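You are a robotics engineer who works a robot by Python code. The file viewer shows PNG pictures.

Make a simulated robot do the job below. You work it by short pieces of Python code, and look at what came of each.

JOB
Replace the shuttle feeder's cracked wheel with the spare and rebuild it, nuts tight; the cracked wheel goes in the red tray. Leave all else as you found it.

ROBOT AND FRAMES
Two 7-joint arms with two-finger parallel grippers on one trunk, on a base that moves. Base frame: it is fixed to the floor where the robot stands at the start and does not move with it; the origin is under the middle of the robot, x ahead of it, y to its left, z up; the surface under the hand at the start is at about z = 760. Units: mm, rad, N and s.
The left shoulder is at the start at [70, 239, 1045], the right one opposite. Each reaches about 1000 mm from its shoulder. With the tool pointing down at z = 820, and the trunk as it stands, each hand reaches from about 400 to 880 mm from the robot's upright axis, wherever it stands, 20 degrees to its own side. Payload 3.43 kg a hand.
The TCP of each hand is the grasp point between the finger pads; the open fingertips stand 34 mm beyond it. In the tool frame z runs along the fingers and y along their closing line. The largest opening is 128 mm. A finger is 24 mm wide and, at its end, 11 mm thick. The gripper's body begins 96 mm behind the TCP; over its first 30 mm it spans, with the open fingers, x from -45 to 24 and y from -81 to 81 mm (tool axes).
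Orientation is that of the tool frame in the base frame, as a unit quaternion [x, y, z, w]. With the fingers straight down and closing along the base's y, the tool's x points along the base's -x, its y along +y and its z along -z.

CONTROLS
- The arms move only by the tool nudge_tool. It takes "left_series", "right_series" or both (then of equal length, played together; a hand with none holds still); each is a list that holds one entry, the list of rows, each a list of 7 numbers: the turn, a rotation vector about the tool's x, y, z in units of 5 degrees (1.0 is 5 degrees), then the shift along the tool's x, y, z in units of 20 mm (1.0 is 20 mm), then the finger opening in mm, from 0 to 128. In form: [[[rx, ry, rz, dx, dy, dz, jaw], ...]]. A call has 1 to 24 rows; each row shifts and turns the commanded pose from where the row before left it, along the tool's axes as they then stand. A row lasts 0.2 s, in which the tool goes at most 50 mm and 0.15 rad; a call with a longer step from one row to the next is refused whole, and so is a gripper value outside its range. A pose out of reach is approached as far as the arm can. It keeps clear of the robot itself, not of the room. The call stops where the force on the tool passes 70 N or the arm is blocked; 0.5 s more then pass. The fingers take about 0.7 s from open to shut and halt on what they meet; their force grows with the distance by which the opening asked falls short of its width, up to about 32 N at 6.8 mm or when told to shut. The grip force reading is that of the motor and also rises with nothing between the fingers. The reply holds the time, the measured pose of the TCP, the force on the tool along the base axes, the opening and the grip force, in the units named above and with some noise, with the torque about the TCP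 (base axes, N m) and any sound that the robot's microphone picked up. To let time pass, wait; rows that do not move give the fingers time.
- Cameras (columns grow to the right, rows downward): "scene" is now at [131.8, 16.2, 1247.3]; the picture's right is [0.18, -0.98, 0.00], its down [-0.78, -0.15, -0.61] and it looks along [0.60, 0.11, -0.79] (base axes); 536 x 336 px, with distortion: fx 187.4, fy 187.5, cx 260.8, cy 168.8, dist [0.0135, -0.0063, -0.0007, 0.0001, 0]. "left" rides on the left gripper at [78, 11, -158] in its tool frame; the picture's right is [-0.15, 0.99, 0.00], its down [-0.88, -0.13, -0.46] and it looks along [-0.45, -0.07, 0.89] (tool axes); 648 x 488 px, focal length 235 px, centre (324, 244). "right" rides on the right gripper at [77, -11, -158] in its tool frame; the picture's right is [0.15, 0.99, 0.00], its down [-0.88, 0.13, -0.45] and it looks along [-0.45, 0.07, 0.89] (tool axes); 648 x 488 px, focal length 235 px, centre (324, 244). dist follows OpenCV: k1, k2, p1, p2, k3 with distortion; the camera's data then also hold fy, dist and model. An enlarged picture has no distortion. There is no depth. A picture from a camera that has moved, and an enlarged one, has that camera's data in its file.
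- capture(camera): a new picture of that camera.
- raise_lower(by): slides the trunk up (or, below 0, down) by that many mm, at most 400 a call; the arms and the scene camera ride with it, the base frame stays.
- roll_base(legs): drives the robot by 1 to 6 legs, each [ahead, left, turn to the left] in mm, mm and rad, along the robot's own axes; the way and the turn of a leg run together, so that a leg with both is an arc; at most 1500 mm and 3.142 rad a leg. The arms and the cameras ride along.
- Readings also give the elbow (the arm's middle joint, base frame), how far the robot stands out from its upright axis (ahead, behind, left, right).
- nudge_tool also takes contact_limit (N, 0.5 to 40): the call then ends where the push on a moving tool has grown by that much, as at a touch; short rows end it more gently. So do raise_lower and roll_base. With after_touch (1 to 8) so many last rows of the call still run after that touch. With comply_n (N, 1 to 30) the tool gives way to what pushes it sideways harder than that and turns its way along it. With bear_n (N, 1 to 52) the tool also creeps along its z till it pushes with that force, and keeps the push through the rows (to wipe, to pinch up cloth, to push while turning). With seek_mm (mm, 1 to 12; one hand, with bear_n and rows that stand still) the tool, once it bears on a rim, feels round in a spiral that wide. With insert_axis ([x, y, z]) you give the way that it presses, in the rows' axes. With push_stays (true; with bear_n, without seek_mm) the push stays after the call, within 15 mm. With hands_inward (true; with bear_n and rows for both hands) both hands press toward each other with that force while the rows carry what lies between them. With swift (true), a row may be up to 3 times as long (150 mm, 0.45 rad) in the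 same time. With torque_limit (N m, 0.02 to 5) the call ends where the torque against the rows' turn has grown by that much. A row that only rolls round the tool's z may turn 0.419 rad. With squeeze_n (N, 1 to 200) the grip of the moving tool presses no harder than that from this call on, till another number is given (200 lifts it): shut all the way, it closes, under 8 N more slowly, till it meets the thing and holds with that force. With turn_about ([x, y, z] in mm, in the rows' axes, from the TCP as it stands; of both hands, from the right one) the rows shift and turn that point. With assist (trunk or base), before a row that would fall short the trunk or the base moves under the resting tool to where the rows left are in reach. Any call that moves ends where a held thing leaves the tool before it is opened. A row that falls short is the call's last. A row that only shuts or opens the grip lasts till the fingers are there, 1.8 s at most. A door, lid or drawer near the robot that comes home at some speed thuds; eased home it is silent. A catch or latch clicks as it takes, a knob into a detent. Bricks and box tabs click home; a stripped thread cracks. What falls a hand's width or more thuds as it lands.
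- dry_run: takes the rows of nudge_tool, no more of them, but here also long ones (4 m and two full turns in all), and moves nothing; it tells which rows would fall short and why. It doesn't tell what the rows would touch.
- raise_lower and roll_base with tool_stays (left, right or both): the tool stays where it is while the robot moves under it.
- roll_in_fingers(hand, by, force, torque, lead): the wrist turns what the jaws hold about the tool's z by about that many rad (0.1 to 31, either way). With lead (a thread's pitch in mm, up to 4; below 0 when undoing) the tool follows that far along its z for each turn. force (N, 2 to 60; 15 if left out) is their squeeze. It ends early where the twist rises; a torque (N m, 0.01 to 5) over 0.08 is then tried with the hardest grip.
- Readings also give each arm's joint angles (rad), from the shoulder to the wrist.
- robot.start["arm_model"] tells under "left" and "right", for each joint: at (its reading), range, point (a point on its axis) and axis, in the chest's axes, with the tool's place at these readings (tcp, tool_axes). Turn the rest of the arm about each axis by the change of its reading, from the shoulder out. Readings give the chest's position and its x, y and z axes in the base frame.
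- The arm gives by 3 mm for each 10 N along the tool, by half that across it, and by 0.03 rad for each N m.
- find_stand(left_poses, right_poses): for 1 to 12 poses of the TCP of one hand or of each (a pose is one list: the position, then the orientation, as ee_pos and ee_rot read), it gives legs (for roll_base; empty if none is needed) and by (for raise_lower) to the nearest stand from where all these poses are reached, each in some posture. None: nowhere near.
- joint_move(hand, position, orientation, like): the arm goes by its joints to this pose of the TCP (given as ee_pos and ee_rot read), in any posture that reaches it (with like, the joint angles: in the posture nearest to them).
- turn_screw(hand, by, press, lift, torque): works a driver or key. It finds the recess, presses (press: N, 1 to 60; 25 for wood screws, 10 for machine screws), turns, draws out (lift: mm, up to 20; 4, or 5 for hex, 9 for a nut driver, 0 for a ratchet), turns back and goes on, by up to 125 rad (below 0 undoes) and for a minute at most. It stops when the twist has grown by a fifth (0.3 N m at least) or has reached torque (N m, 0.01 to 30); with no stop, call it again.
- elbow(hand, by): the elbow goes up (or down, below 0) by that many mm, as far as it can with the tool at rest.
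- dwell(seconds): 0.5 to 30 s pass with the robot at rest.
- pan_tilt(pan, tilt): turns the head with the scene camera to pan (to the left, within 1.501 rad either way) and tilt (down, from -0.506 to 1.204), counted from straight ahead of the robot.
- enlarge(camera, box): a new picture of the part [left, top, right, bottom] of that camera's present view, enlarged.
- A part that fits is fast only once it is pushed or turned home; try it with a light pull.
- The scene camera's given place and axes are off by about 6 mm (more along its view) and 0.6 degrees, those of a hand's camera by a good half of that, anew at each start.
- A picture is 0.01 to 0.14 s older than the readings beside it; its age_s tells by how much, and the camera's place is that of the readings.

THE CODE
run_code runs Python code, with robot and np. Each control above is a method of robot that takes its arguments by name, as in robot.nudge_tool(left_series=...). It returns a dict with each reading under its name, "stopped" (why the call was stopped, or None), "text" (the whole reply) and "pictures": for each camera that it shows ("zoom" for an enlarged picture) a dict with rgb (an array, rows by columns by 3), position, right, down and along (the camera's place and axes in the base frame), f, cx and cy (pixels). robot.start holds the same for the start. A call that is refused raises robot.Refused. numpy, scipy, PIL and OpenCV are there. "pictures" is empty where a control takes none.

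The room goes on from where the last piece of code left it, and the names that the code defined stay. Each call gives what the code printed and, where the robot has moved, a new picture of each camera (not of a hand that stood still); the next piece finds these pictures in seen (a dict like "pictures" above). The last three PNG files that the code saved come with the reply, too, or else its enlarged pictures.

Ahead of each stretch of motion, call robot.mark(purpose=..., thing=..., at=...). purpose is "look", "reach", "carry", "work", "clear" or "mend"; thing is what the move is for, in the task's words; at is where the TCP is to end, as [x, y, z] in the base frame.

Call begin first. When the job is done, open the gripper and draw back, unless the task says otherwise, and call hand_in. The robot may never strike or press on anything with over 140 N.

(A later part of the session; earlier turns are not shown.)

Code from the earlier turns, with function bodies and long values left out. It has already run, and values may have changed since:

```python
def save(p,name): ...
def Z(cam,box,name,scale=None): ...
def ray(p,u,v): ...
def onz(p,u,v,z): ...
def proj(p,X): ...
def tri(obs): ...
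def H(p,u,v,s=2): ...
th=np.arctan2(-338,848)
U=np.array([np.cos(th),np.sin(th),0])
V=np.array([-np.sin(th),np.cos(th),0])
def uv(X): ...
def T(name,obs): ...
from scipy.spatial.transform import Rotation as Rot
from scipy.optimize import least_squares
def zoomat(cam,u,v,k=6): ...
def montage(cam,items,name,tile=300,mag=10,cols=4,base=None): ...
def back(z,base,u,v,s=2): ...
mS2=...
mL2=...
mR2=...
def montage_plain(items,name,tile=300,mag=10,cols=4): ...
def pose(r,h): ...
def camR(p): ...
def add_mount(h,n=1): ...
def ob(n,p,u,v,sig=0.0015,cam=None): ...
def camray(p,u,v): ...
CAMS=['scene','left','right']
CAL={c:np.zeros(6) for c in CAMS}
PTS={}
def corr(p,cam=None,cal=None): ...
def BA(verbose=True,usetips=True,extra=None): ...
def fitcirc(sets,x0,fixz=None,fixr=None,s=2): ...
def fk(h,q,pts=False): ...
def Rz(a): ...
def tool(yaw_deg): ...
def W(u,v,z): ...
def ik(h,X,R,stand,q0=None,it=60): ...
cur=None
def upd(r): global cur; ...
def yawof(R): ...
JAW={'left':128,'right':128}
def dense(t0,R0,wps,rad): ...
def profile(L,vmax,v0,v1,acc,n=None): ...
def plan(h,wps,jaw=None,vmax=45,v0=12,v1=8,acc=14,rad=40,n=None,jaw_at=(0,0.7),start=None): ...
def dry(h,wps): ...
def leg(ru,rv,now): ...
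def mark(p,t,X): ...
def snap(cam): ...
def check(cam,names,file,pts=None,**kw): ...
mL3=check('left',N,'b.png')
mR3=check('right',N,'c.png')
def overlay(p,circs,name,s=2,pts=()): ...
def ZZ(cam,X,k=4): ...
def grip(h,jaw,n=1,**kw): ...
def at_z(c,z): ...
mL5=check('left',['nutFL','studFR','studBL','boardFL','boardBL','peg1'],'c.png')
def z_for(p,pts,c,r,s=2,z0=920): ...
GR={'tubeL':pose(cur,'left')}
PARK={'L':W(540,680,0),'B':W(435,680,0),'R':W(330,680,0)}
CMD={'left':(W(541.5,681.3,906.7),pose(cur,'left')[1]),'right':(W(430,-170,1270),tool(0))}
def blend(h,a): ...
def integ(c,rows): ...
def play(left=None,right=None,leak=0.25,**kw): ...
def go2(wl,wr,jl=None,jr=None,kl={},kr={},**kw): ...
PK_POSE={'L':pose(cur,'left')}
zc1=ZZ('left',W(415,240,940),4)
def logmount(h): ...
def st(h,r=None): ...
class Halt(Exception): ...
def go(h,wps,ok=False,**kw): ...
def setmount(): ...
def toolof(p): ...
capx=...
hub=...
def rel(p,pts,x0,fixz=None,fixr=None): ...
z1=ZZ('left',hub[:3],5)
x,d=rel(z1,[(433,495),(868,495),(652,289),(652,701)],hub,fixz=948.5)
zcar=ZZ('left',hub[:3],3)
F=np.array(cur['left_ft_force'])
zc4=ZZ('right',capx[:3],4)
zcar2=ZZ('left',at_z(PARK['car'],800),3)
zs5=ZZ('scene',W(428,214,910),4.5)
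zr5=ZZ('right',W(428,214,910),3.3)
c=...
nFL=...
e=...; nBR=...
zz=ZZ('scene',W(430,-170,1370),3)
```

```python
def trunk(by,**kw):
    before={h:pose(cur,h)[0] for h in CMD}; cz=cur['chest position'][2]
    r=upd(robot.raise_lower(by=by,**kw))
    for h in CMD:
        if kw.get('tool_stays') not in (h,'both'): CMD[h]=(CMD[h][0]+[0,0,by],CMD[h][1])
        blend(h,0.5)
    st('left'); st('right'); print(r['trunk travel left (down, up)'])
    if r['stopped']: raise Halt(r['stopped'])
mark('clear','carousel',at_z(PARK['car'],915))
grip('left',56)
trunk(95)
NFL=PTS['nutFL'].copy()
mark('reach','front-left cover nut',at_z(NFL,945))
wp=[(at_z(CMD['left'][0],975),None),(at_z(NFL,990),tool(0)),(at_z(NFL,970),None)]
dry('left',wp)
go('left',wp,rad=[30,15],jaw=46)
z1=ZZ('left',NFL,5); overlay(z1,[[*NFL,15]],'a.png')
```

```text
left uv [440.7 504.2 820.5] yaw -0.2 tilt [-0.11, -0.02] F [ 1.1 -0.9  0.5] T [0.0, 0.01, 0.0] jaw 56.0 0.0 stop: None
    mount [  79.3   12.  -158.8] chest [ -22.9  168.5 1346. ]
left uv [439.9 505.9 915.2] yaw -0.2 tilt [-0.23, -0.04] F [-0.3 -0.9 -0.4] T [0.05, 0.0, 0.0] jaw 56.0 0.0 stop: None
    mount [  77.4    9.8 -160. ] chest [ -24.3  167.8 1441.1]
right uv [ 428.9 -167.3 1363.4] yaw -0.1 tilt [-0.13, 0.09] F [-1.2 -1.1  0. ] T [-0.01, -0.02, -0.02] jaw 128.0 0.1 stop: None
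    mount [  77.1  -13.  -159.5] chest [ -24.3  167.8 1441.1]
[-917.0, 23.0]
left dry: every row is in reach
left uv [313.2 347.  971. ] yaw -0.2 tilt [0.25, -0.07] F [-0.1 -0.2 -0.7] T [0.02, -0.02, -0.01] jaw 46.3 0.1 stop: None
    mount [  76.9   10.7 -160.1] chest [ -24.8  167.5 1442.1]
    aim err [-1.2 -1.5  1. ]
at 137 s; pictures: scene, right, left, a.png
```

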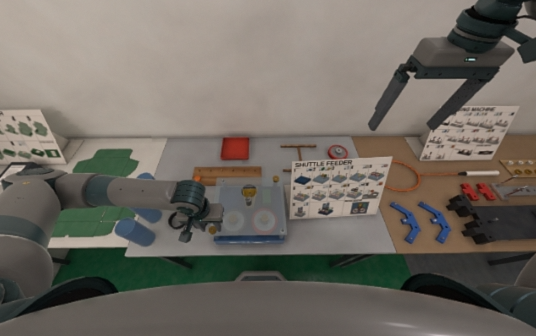

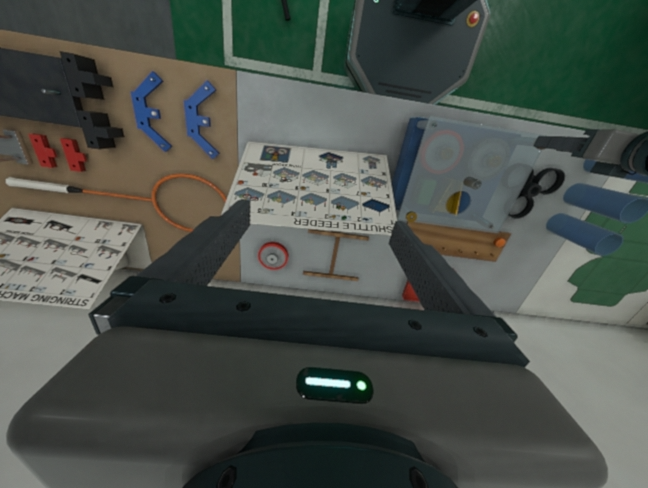

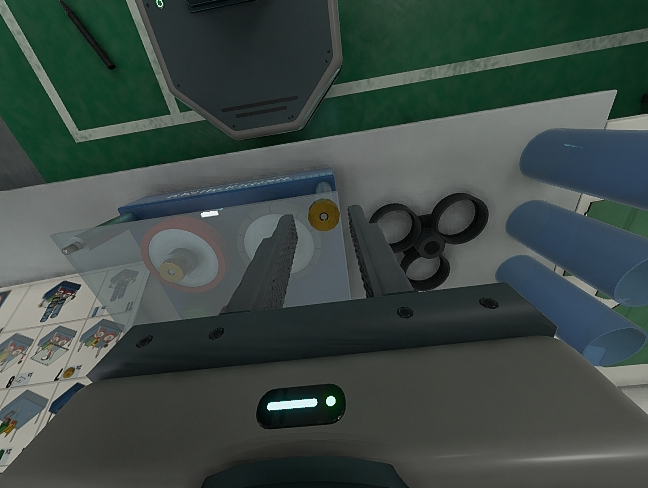

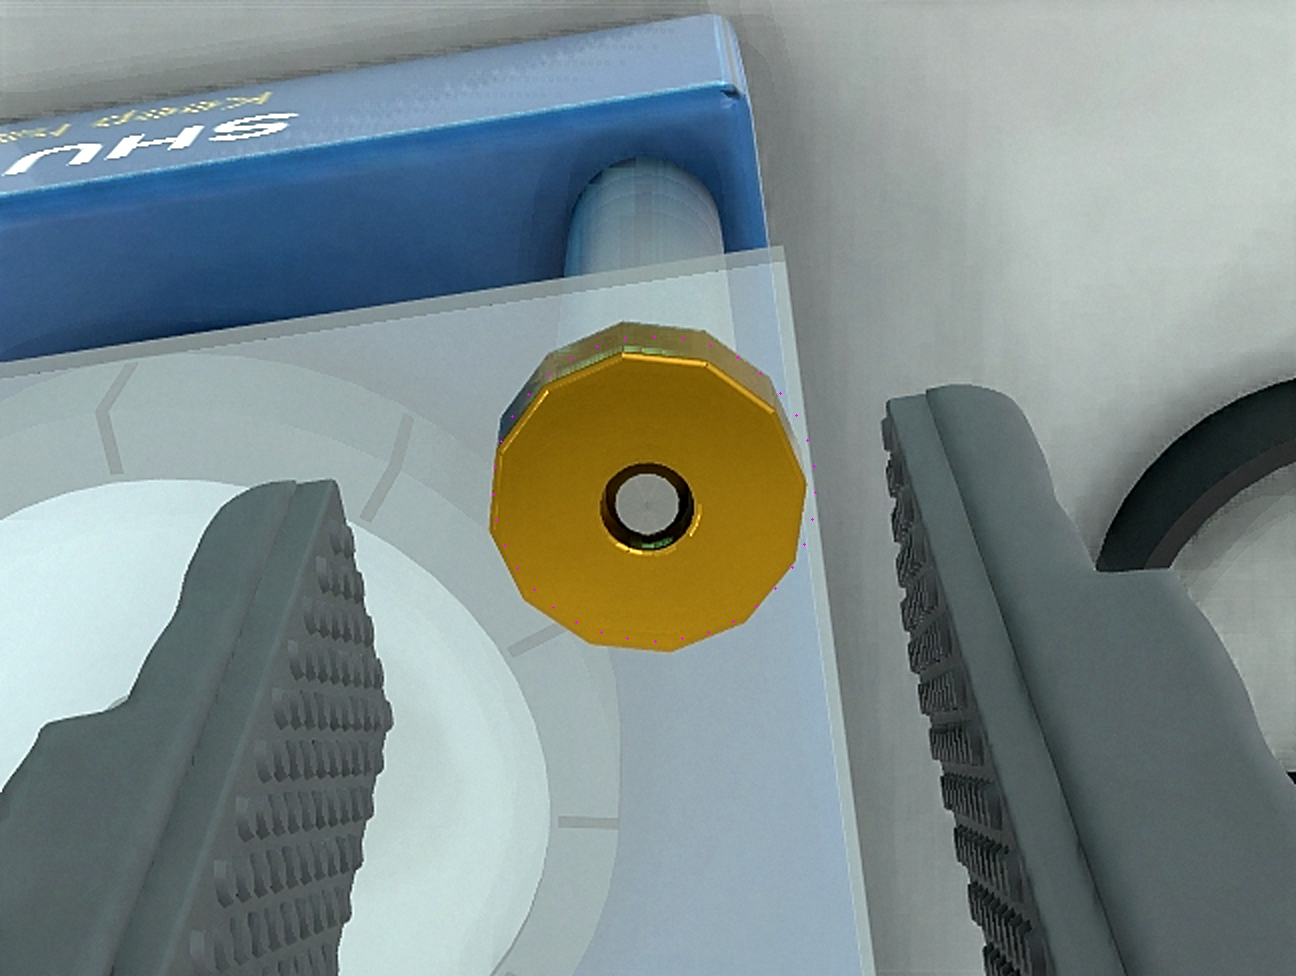

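```python
vs=[(490,527),(806,484),(622,351),(674,652),(708,361),(775,407),(796,561),(746,621),(591,643),(522,599),(497,447),(545,383)]
x,d=rel(z1,vs,[*NFL,15],fixr=15.0)
x,d=rel(z1,vs,[*NFL,15],fixz=921.2)
ob('nutFL',*H(z1,647,504),0.0015)
go('left',[(CMD['left'][0]+[d[0],d[1],945.5-toolof(z1)[0][2]],tool(-15))],vmax=25,v0=25,v1=8)
grip('left',0,1)
GR['nutFL']=pose(cur,'left')
znut=ZZ('left',NFL,5); overlay(znut,[],'a.png')
mark('work','front-left cover nut',at_z(NFL,955))
def twist(h,ang,n=1,dz=0,hold=2,**kw):
    rows=[[0,0,float(ang/n/np.radians(5)),0,0,float(dz/n/20),JAW[h]]]*n+[[0,0,0,0,0,0,JAW[h]]]*hold
    r=play(**{h:rows},leak=0,**kw); st(h); return r
twist('left',-0.05,2)
print(cur['text'])
```

```text
fit [315.3 347.7 921.8] r 15.0 res 0.15 tool at [314.8 346.3 971.9] in tool [-0.3  1.4 50.1]
fit [315.5 347.6 921.2] r 15.0 res 0.15 tool at [314.8 346.3 971.9] in tool [-0.6  1.3 50.7]
left uv [316.2 348.2 944.9] yaw -14.7 tilt [-0.11, -0.12] F [ 0.8 -0.4  0.1] T [0.0, 0.05, -0.02] jaw 46.3 0.0 stop: None
    mount [  78.5   11.7 -160.1] chest [ -24.8  167.2 1442.1]
    aim err [ 1.4 -1.3  1. ]
left uv [316.3 347.8 944.7] yaw -15.0 tilt [0.12, -0.11] F [2.  1.4 1.7] T [-0.05, -0.08, -0.03] jaw 27.8 32.3 stop: None
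    mount [  78.9   11.4 -160. ] chest [ -24.3  167.5 1442.1]
left uv [316.3 348.  944.7] yaw -12.2 tilt [0.11, 0.01] F [ 1.5 -2.7  2.7] T [0.06, -0.03, -0.04] jaw 27.8 31.7 stop: None
    mount [  78.5   11.8 -159.5] chest [ -24.1  167.4 1441.6]
t: 141.3
left_ee_pos: [422.7, 206.1, 944.7]
left_ee_rot: [0.292, 0.957, 0.0, 0.001]
left_ft_force: [0.4, -3.1, 2.7]
left_mean force: [0.33, -0.91, 0.8]
left_wrist_torque: [0.06, -0.03, -0.04]
left_gripper_width: 27.8
left_finger_force: 31.7
left_joint angles: [0.935, 0.77, -1.731, 2.309, 0.817, -1.459, 1.41]
left_elbow: [535.6, 523.3, 1237.3]
right_ee_pos: [335.9, -314.6, 1363.9]
right_ee_rot: [0.189, 0.982, 0.001, -0.001]
right_ft_force: [0.0, -0.1, 0.2]
right_mean force: [-0.11, 0.04, 0.02]
right_wrist_torque: [0.01, 0.02, 0.01]
right_gripper_width: 128.0
right_finger_force: 0.0
right_joint angles: [1.791, 1.105, -1.351, 2.162, 1.895, -1.855, 1.114]
right_elbow: [73.8, -502.8, 1493.7]
left joints allow a turn about the tool's z of: [4.887, -2.269]
trunk travel left (down, up): [-917.0, 23.0]
robot x, y, heading: [38.1, 168.5, -0.378]
stands out: [510.0, 299.0, 587.0, 685.0]
chest position: [39.6, 164.4, 1441.6]
chest axes: [[0.9284, -0.3717, -0.0032], [0.3717, 0.9284, 0.0008], [0.0027, -0.0019, 1.0]]
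head pan, tilt: [-0.002, 0.949]
at 141 s; pictures: scene, left, a.png
```

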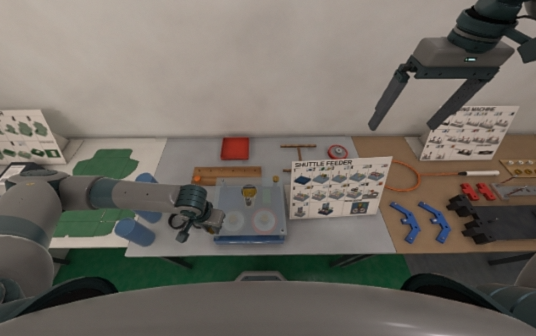

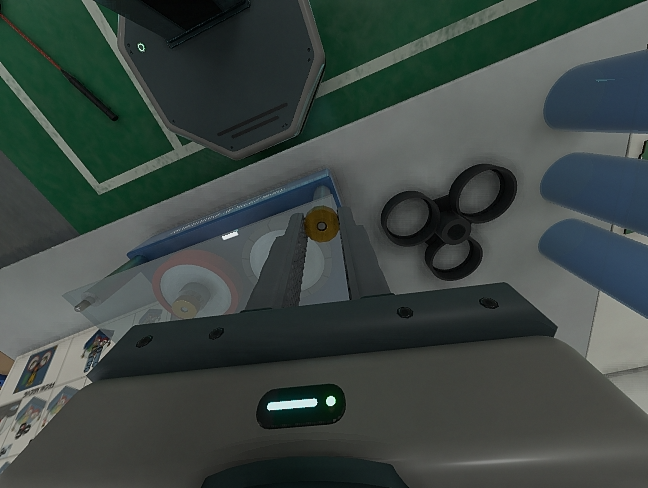

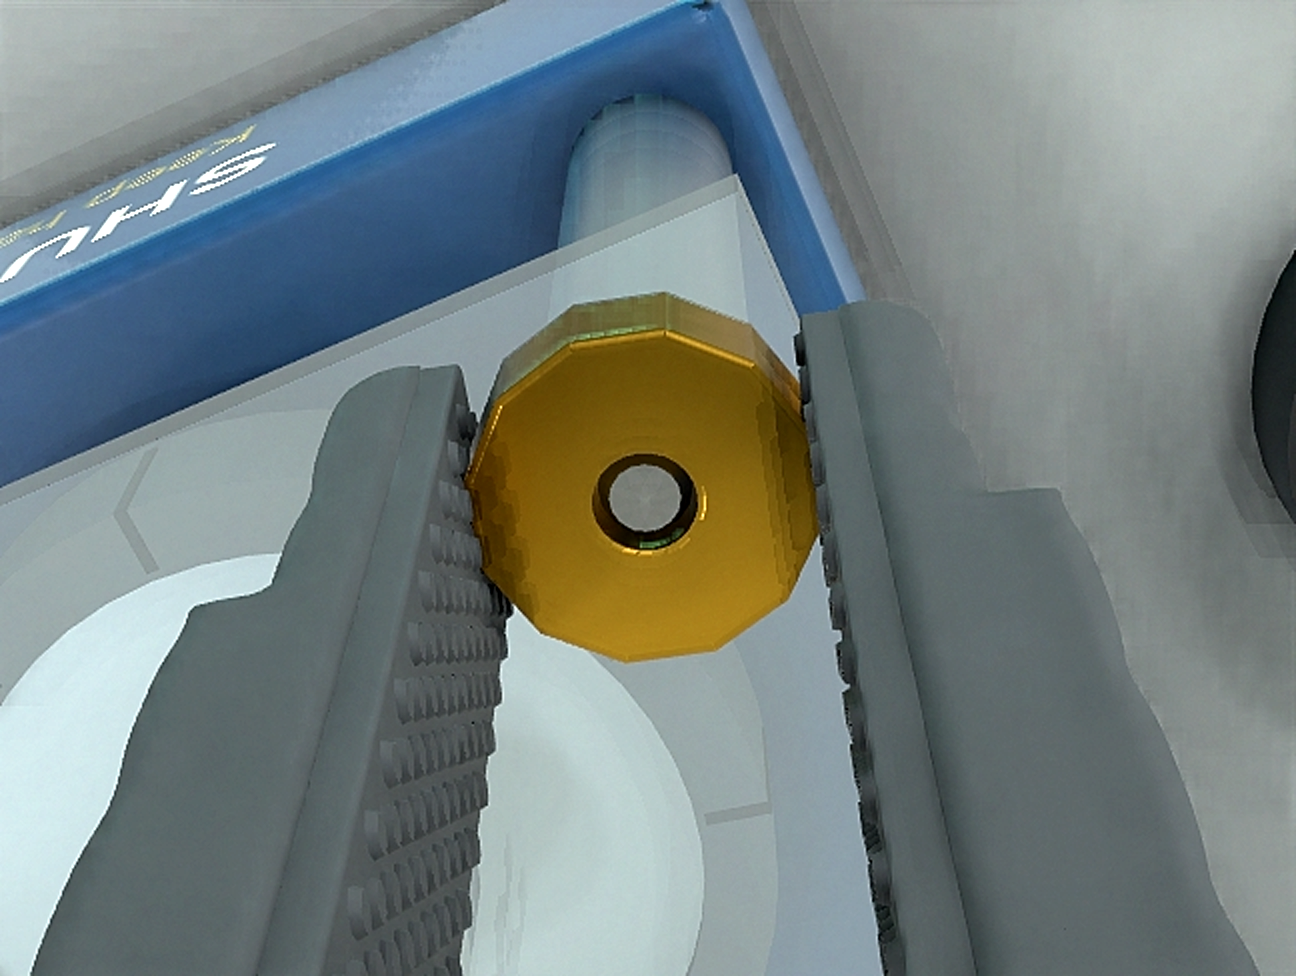

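```python
zn1=ZZ('left',NFL,5); overlay(zn1,[],'a.png')
def roll(h,**kw):
    r=upd(robot.roll_in_fingers(hand=h,**kw)); CMD[h]=pose(cur,h); w=cur[h+'_gripper_width']
    JAW[h]=0 if cur[h+'_finger_force']>5 else round(w,1); st(h); print('   t',r['t']); return r
roll('left',by=-6.283,force=20,torque=0.8,lead=-1.5)
zn2=ZZ('left',NFL,5); overlay(zn2,[],'b.png')
zn3=ZZ('right',NFL,6); overlay(zn3,[],'c.png')
```

```text
left uv [314.  349.8 947. ] yaw -12.3 tilt [0.0, 0.0] F [1.  0.8 0.4] T [0.01, -0.02, 0.03] jaw 43.6 0.2 stop: None
    ['fingers rolled: -6.283', 'strokes: 4']
    mount [  77.8   12.  -160. ] chest [ -23.2  168.2 1440.9]
   t 172.9
at 173 s; pictures: scene, left, a.png, b.png, c.png
```

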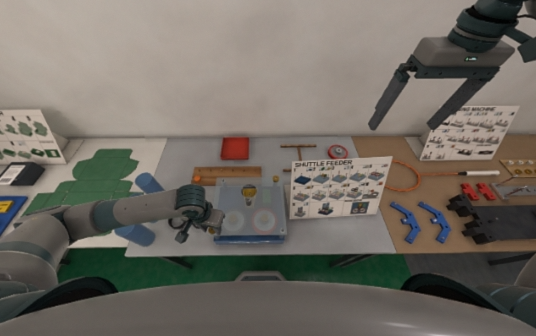

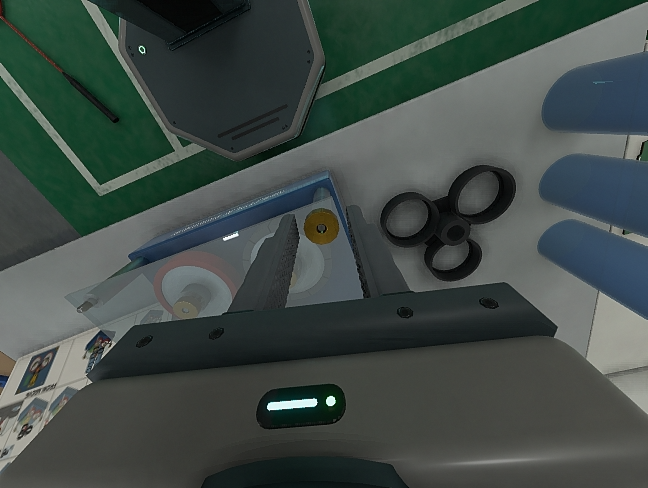

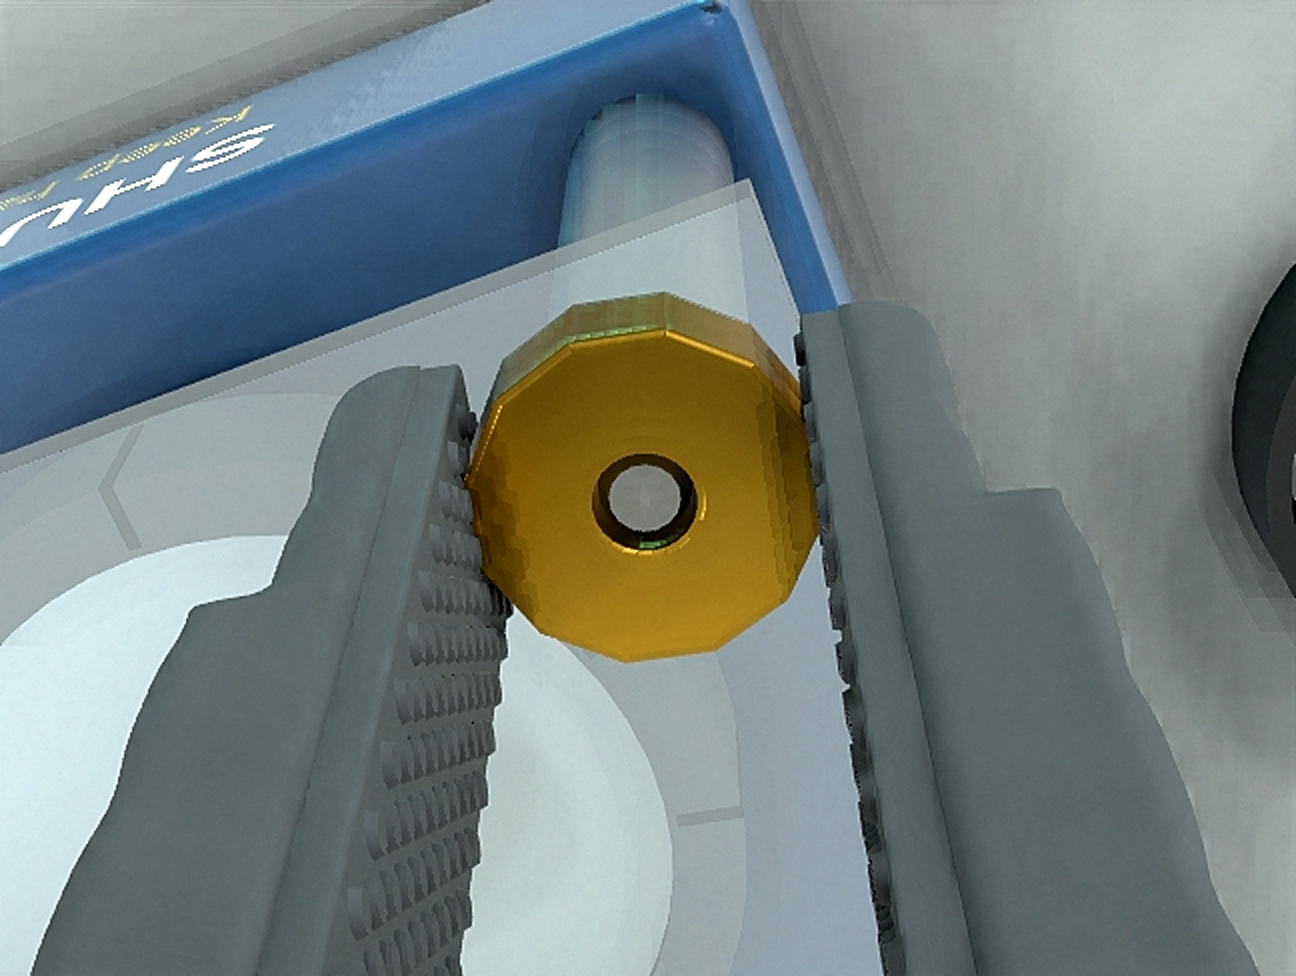

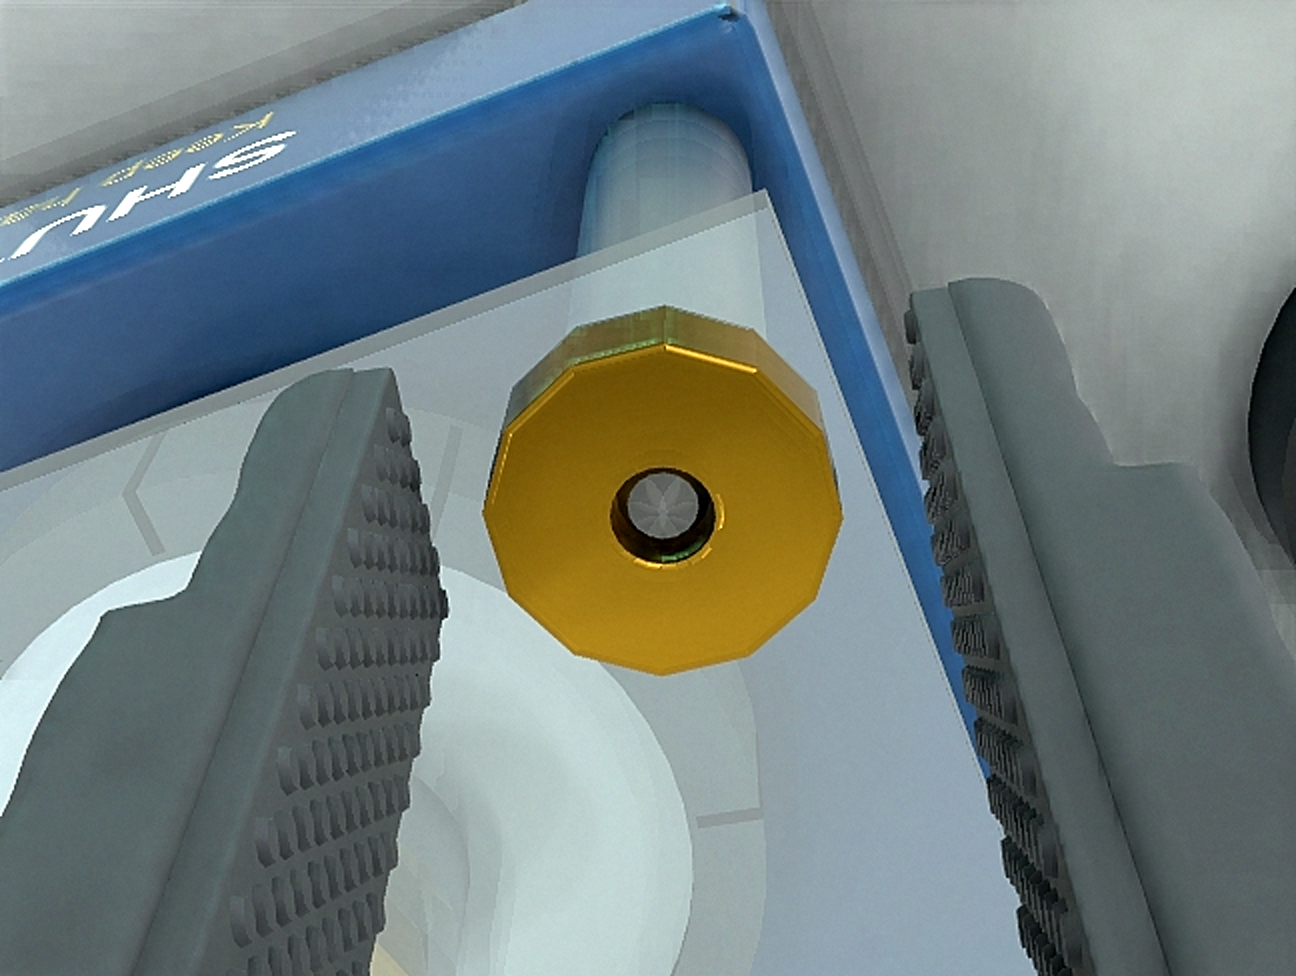

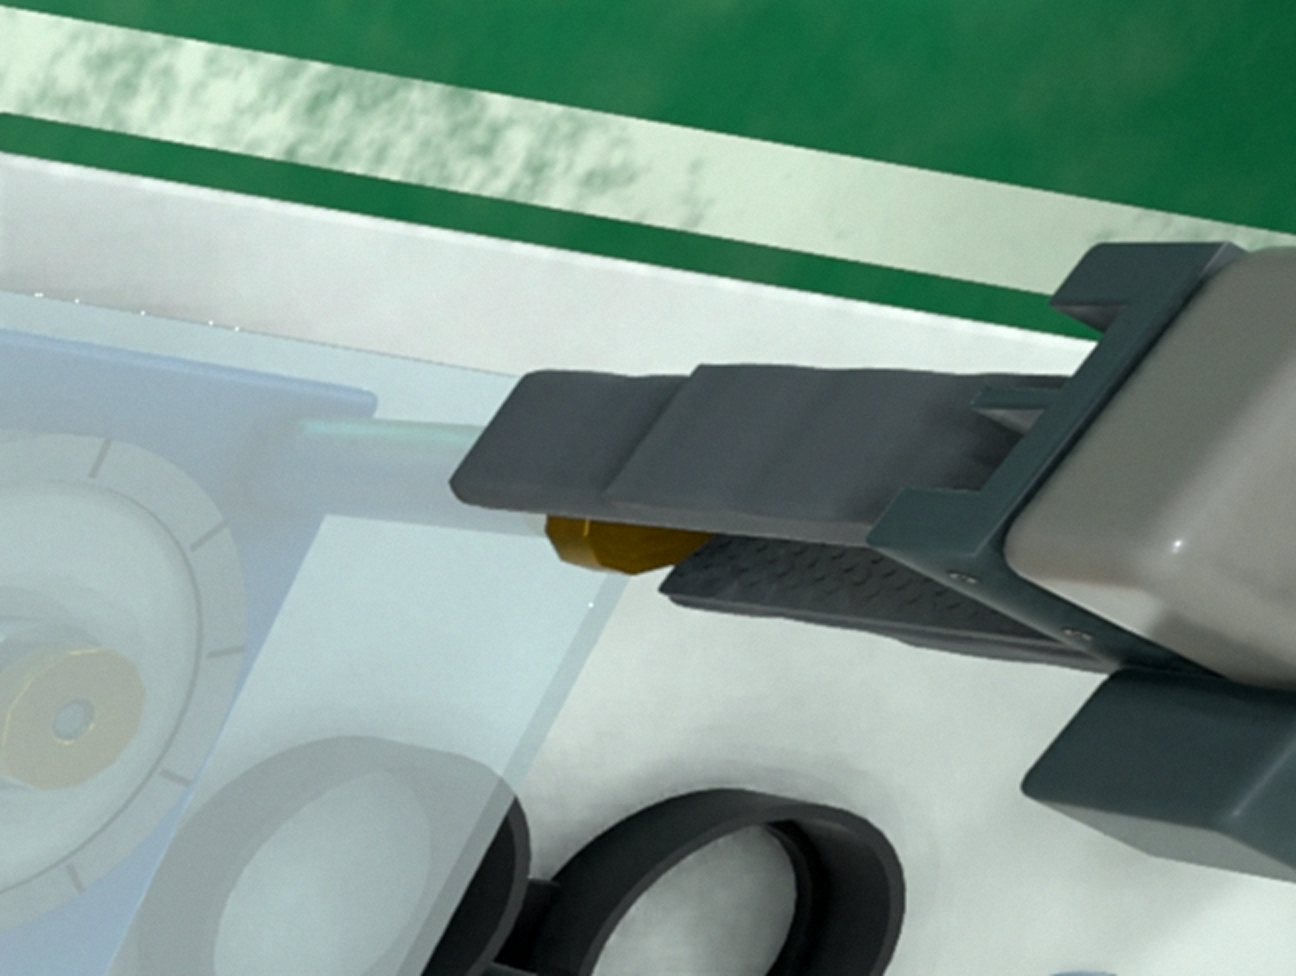

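```python
print(cur['text'])
x,d=rel(zn1,[(665,331),(755,363),(817,521),(790,595),(717,650),(627,661),(541,631),(485,567),(468,483),(499,404),(570,345)],[*NFL,15],fixr=15.0)
x,d=rel(zn2,[(665,345),(757,369),(821,430),(843,516),(818,597),(750,655),(662,675),(575,653),(507,596),(482,512),(508,430),(573,365)],[*NFL,15],fixr=15.0)
for z_,u,v in [(zn1,645,497),(zn2,663,505)]:
    print(uv(onz(*H(corr(z_),u,v),921)))
```

```text
t: 172.9
left_ee_pos: [421.2, 208.7, 947.0]
left_ee_rot: [0.293, 0.956, 0.0, 0.0]
left_ft_force: [1.2, 0.4, 0.4]
left_mean force: [-0.06, -0.04, 0.33]
left_wrist_torque: [0.01, -0.02, 0.03]
left_gripper_width: 43.6
left_finger_force: 0.2
left_joint angles: [0.62, 0.764, -1.34, 2.316, 0.77, -1.663, 1.216]
left_elbow: [476.1, 543.2, 1172.2]
right_ee_pos: [336.0, -314.3, 1364.0]
right_ee_rot: [0.189, 0.982, 0.001, -0.001]
right_ft_force: [-0.1, -0.5, 0.0]
right_mean force: [-0.14, -0.07, 0.03]
right_wrist_torque: [-0.05, 0.0, 0.01]
right_gripper_width: 128.0
right_finger_force: 0.0
right_joint angles: [1.792, 1.105, -1.349, 2.161, 1.895, -1.857, 1.114]
right_elbow: [71.7, -505.1, 1493.0]
trunk travel left (down, up): [-917.0, 23.0]
robot x, y, heading: [38.1, 168.5, -0.378]
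stands out: [510.0, 299.0, 588.0, 684.0]
chest position: [40.7, 164.8, 1440.9]
chest axes: [[0.9284, -0.3716, -0.003], [0.3716, 0.9284, 0.0005], [0.0026, -0.0016, 1.0]]
head pan, tilt: [-0.002, 0.949]
fingers rolled: -6.283
strokes: 4
fit [316.1 347.6 918.8] r 15.0 res 0.44 tool at [316.4 347.9 945. ] in tool [ 0.3 -0.4 26.3]
fit [315.5 349.1 923.6] r 15.0 res 0.21 tool at [314.7 350.  947.7] in tool [-0.9 -0.7 24.1]
[314.8 348.1 921. ]
[315.6 349.  921. ]
at 173 s; pictures: none, as the robot has not moved
```

```python
roll('left',by=-12.566,force=20,torque=0.8,lead=-1.5)
print(uv(np.array(cur['left_elbow'])),cur['left_joint angles'])
zn2=ZZ('left',NFL,5); overlay(zn2,[],'b.png')
```

```text
left uv [314.1 349.4 947.9] yaw -12.3 tilt [0.53, 0.5] F [-0.8  0.1 -0.4] T [-0.01, 0.0, -0.01] jaw 42.7 0.0 stop: None
    ['fingers rolled: -12.566', 'strokes: 6']
    mount [  78.    11.3 -160.6] chest [ -23.4  168.1 1441.3]
   t 228.4
[ 207.9  664.  1135.1] [0.466, 0.719, -1.148, 2.323, 0.716, -1.78, 1.112]
at 228 s; pictures: scene, b.png
```

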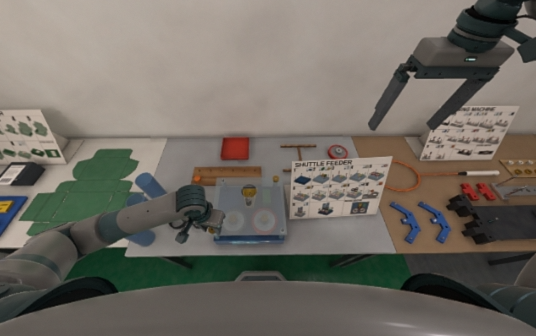

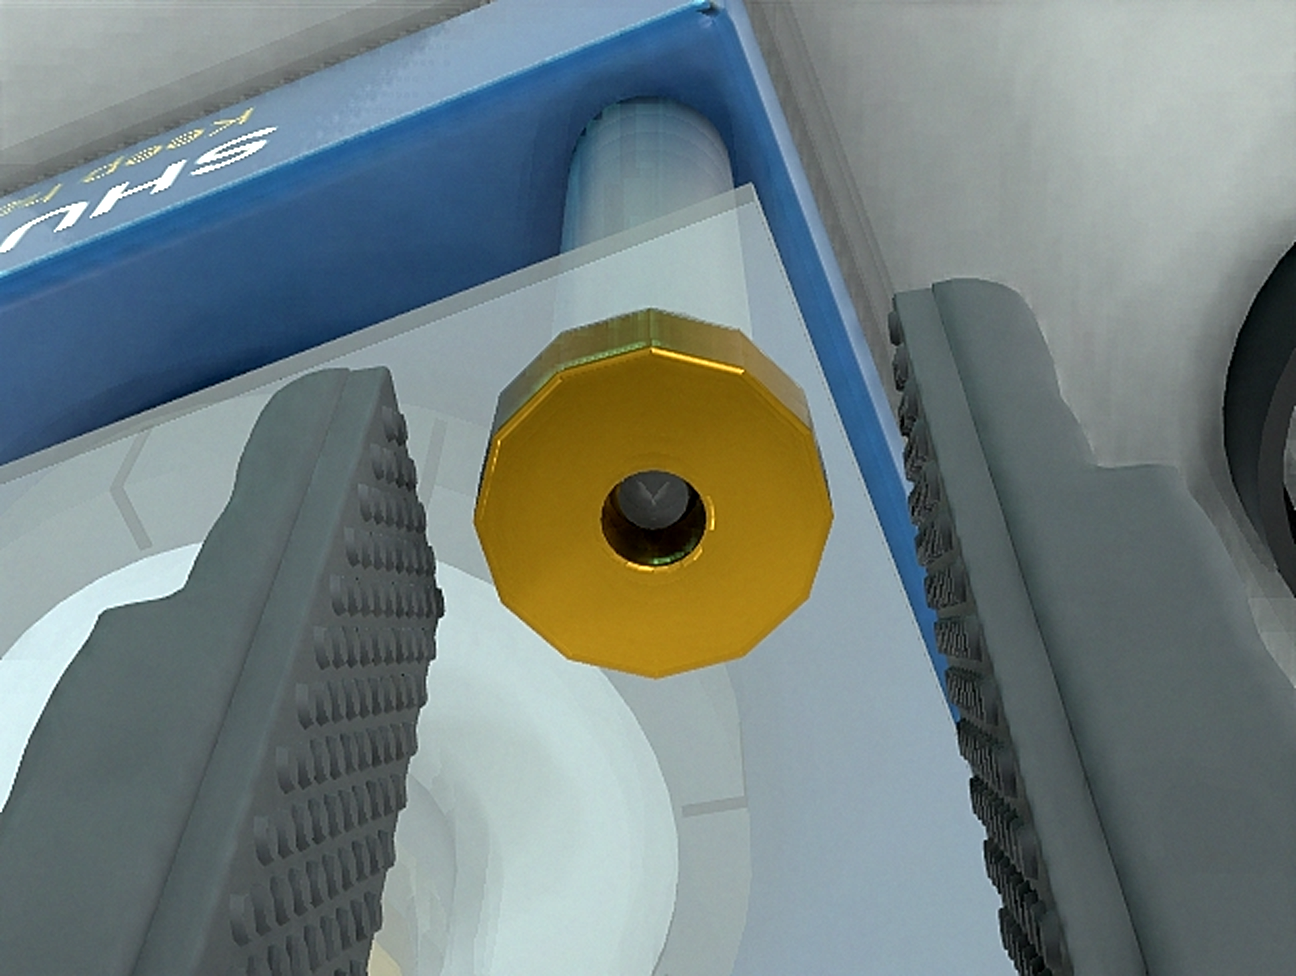

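```python
roll('left',by=-25.1,force=20,torque=0.8,lead=-1.25)
print(uv(np.array(cur['left_elbow'])),cur['left_joint angles'])
zn2=ZZ('left',NFL,5); overlay(zn2,[],'b.png')
```

```text
left uv [314.1 348.  951.6] yaw -33.5 tilt [0.78, 0.84] F [-0.8 -0.2  0.8] T [-0.01, 0.02, -0.01] jaw 42.5 0.0 stop: it turns too hard, or the strokes slip, at about 0.72 N m
    ['fingers rolled: -8.5', 'strokes: 6', 'stopped: it turns too hard, or the strokes slip, at about 0.72 N m']
    mount [  78.    11.  -159.5] chest [ -23.3  168.  1440.9]
   t 276.9
[ 232.   668.6 1156.3] [0.555, 0.738, -1.255, 2.33, 0.74, -1.742, 0.817]
at 277 s; pictures: scene, left, b.png
```

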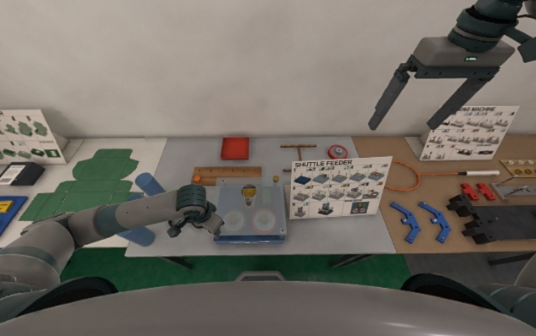

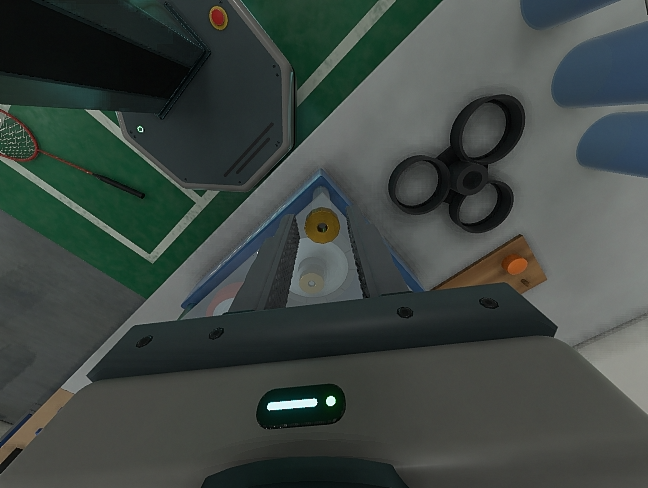

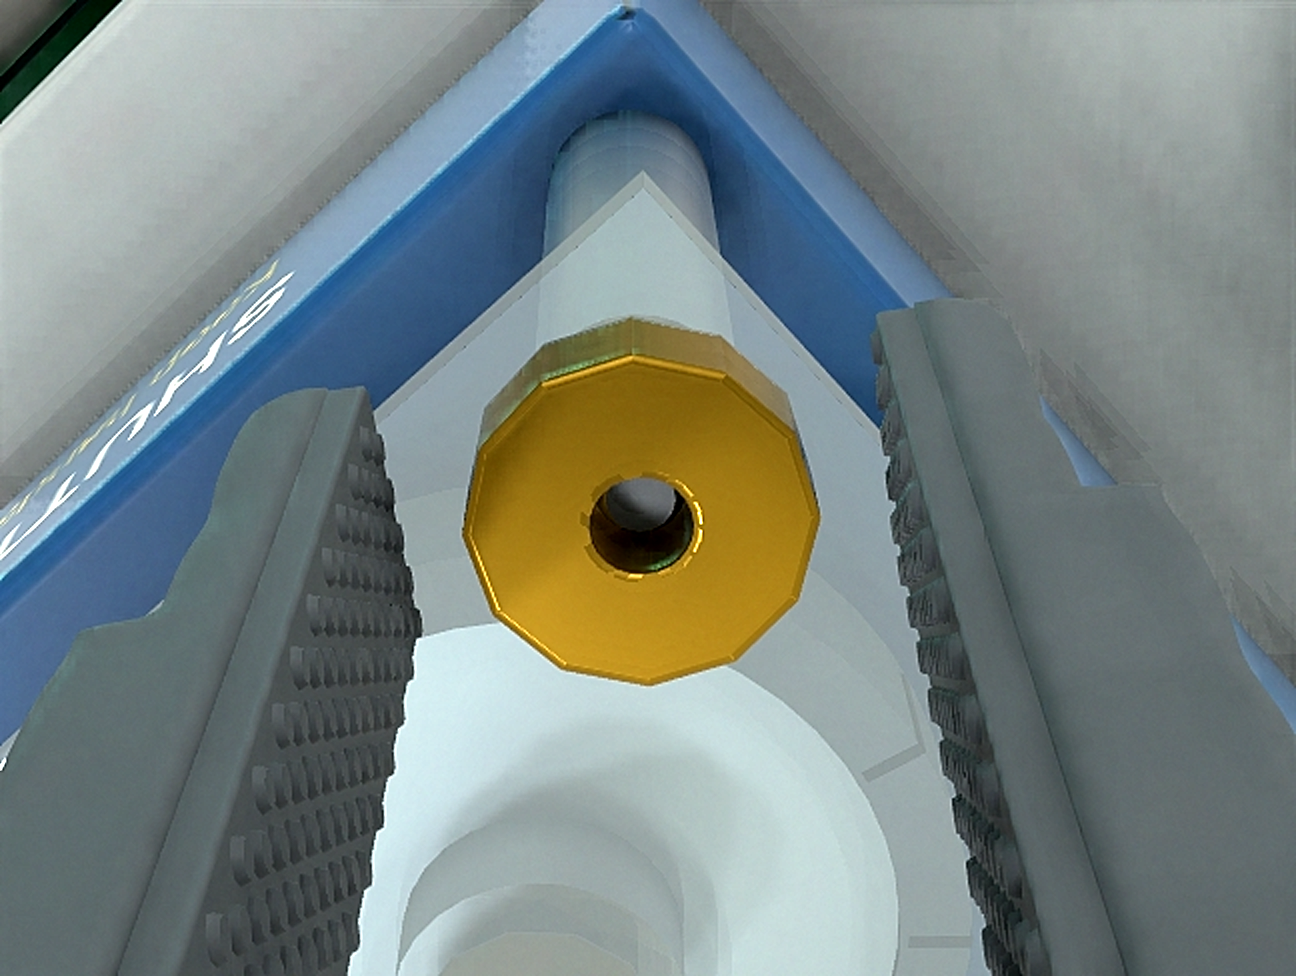

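```python
print(cur['text'])
vs=[(632,355),(725,374),(792,433),(820,517),(798,600),(735,660),(650,686),(561,670),(493,614),(463,532),(483,447),(541,382)]
x,d=rel(zn2,vs,[*NFL,15],fixr=15.0)
def fitpoly(p,vs,r=15.0,n=12):
    q=corr(p); tp,Rp=toolof(p)
    def f(x):
        R=Rot.from_rotvec(x[3:6]).as_matrix(); out=[]
        for k,(u,v) in enumerate(vs):
            a=-2*np.pi*k/n; X=x[:3]+R@np.array([r*np.cos(a),r*np.sin(a),0]); out+=list((proj(q,X)+0.5)*2-0.5-[u,v])
        return out
    c=onz(*H(q,*np.mean(vs,0)),926); v0=onz(*H(q,*vs[0]),926)-c
    s=least_squares(f,[*c,0,0,np.arctan2(v0[1],v0[0])]); R=Rot.from_rotvec(s.x[3:6]).as_matrix()
    print('centre',uv(s.x[:3]),'tilt deg',np.degrees([R[:,2]@U,R[:,2]@V]),'rms',np.sqrt(np.mean(s.fun**2)).round(2))
fitpoly(zn2,vs)
zn3=ZZ('right',NFL,6); overlay(zn3,[],'a.png')
zn4=ZZ('scene',NFL+[0,0,60],6); overlay(zn4,[],'c.png')
zn5=ZZ('left',NFL,6); overlay(zn5,[],'b.png')
```

```text
t: 276.9
left_ee_pos: [420.6, 207.0, 951.6]
left_ee_rot: [0.463, 0.886, 0.008, 0.006]
left_ft_force: [-0.8, 0.1, 0.8]
left_mean force: [0.14, -0.42, 0.02]
left_wrist_torque: [-0.01, 0.02, -0.01]
left_gripper_width: 42.5
left_finger_force: 0.0
left_joint angles: [0.555, 0.738, -1.255, 2.33, 0.74, -1.742, 0.817]
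left_elbow: [463.1, 535.2, 1156.3]
right_ee_pos: [336.0, -314.3, 1364.0]
right_ee_rot: [0.189, 0.982, 0.001, -0.001]
right_ft_force: [0.2, -0.3, 0.5]
right_mean force: [0.11, 0.12, -0.07]
right_wrist_torque: [0.0, -0.02, 0.02]
right_gripper_width: 128.0
right_finger_force: 0.2
right_joint angles: [1.792, 1.105, -1.349, 2.159, 1.895, -1.857, 1.114]
right_elbow: [71.7, -505.1, 1493.0]
trunk travel left (down, up): [-917.0, 23.0]
robot x, y, heading: [38.1, 168.5, -0.378]
stands out: [510.0, 299.0, 582.0, 685.0]
chest position: [40.6, 164.7, 1440.9]
chest axes: [[0.9284, -0.3716, -0.0029], [0.3716, 0.9284, 0.0006], [0.0025, -0.0016, 1.0]]
head pan, tilt: [-0.002, 0.949]
fingers rolled: -8.5
strokes: 6
stopped: it turns too hard, or the strokes slip, at about 0.72 N m
fit [314.7 347.2 926.3] r 15.0 res 0.14 tool at [313.8 347.2 951.7] in tool [-0.7 -0.  25.4]
centre [315.  347.  925.2] tilt deg [-1.6  0.5] rms 0.98
at 277 s; pictures: a.png, c.png, b.png
```

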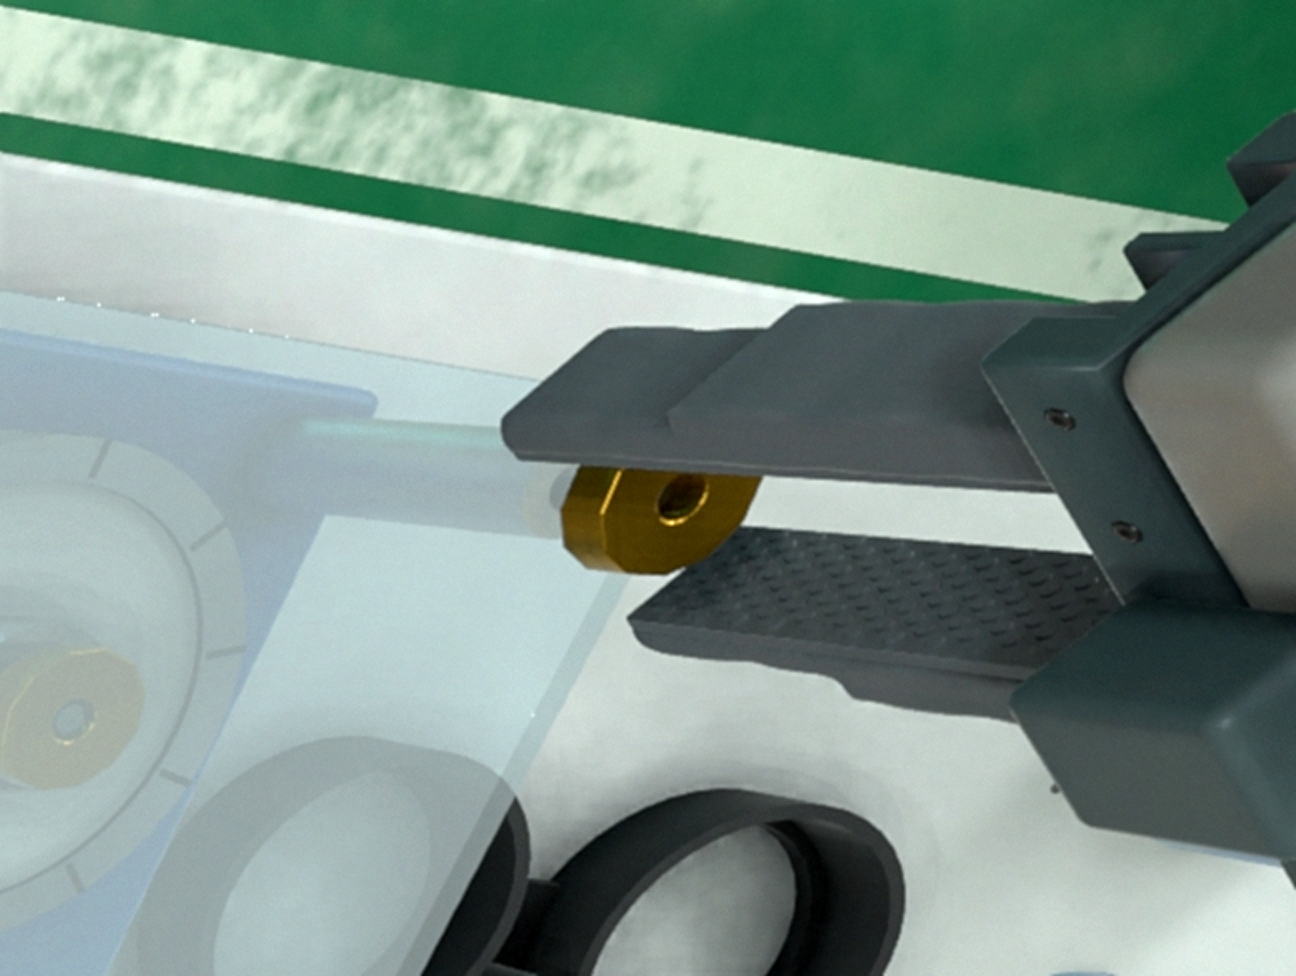

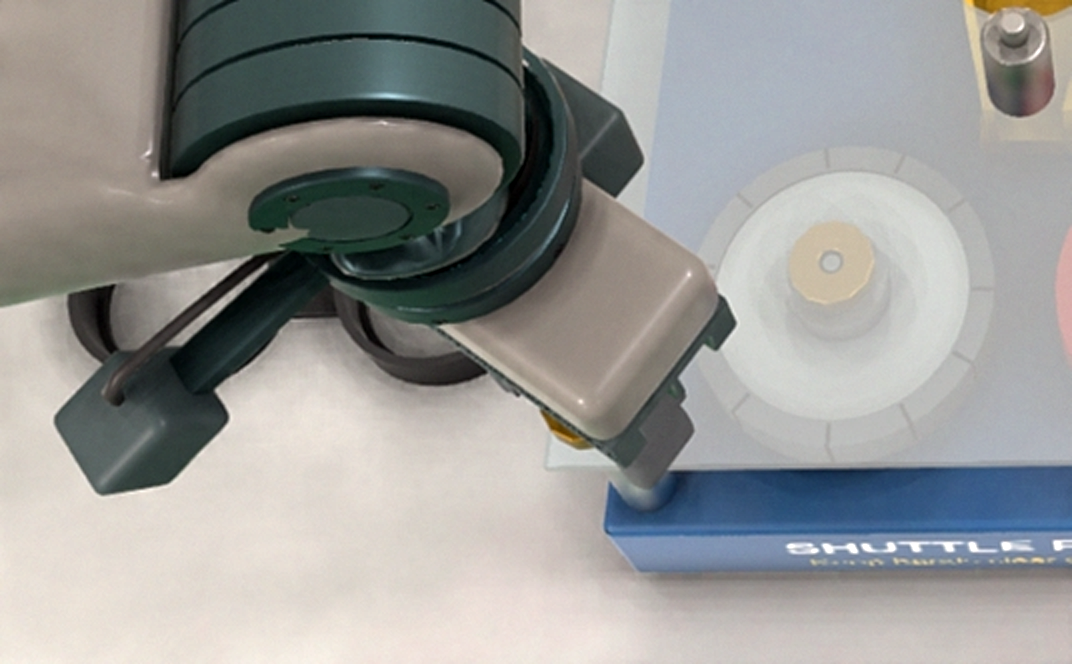

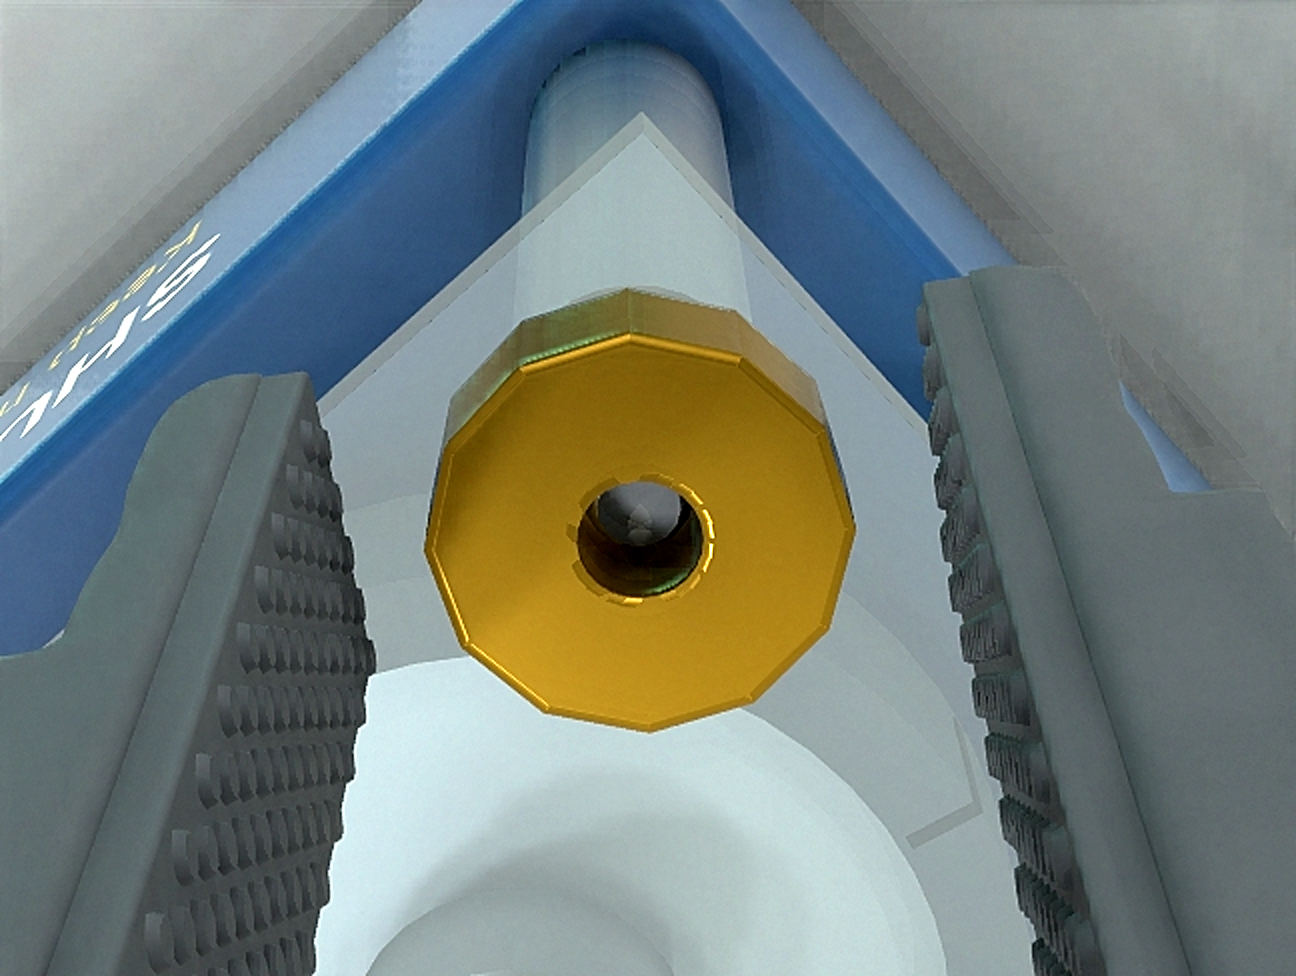

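```python
def flatyaw(p,vs,z,near,n=12):
    P=np.array([onz(*H(corr(p),u,v),z) for u,v in vs]); c=fitcirc([(p,vs)],np.array([*P.mean(0),15.]),fixz=z)[0][:3]
    a=np.angle(np.mean(np.exp(1j*n*(np.arctan2(P[:,1]-c[1],P[:,0]-c[0])-th-np.pi/2))))/n
    y=np.degrees(a)+180/n; s=360/n
    return y+s*np.round((near-y)/s)
y=flatyaw(zn2,vs,926,-35); print(y)
mark('work','front-left cover nut',at_z(NFL,960))
go('left',[(CMD['left'][0]+[d[0],d[1],-1.0],tool(y))],vmax=25,v0=25,v1=25,hold=1)
grip('left',0,1,squeeze_n=200)
go('left',[(CMD['left'][0]+[0,0,10],None)],vmax=1.5,v0=1.5,v1=1.5,contact_limit=5,ok=True)
zn5=ZZ('left',NFL,6); overlay(zn5,[],'b.png')
```

```text
-24.334297144293004
left uv [315.2 348.4 950.7] yaw -24.4 tilt [-0.23, -0.11] F [-0.1 -0.8  0.1] T [0.01, 0.01, 0.01] jaw 42.5 0.0 stop: None
    mount [  77.9   11.2 -159.9] chest [ -23.3  168.1 1440.9]
    aim err [0.2 0.4 0.1]
left uv [315.3 348.2 950.6] yaw -24.3 tilt [-0.12, -0.11] F [1.1 1.7 1.2] T [-0.02, -0.02, 0.0] jaw 29.0 31.3 stop: None
    mount [  79.2   11.  -159.5] chest [ -23.3  168.4 1440.9]
left uv [315.1 347.9 950.5] yaw -24.3 tilt [-0.23, 0.01] F [-1.   0.6  0.2] T [0.0, -0.02, 0.0] jaw 29.0 32.2 stop: stopped in row 3 (left hand): the force on the tool changed by as much as was asked; the commanded pose now lies on the row's line, as far along as the tool got
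    ["stopped in row 3 (left hand): the force on the tool changed by as much as was asked; the commanded pose now lies on the row's line, as far along as the tool got"]
    mount [  79.2   11.2 -159.5] chest [ -23.4  168.2 1441. ]
    aim err [ -0.   -0.2 -10.1]
at 280 s; pictures: scene, left, b.png
```

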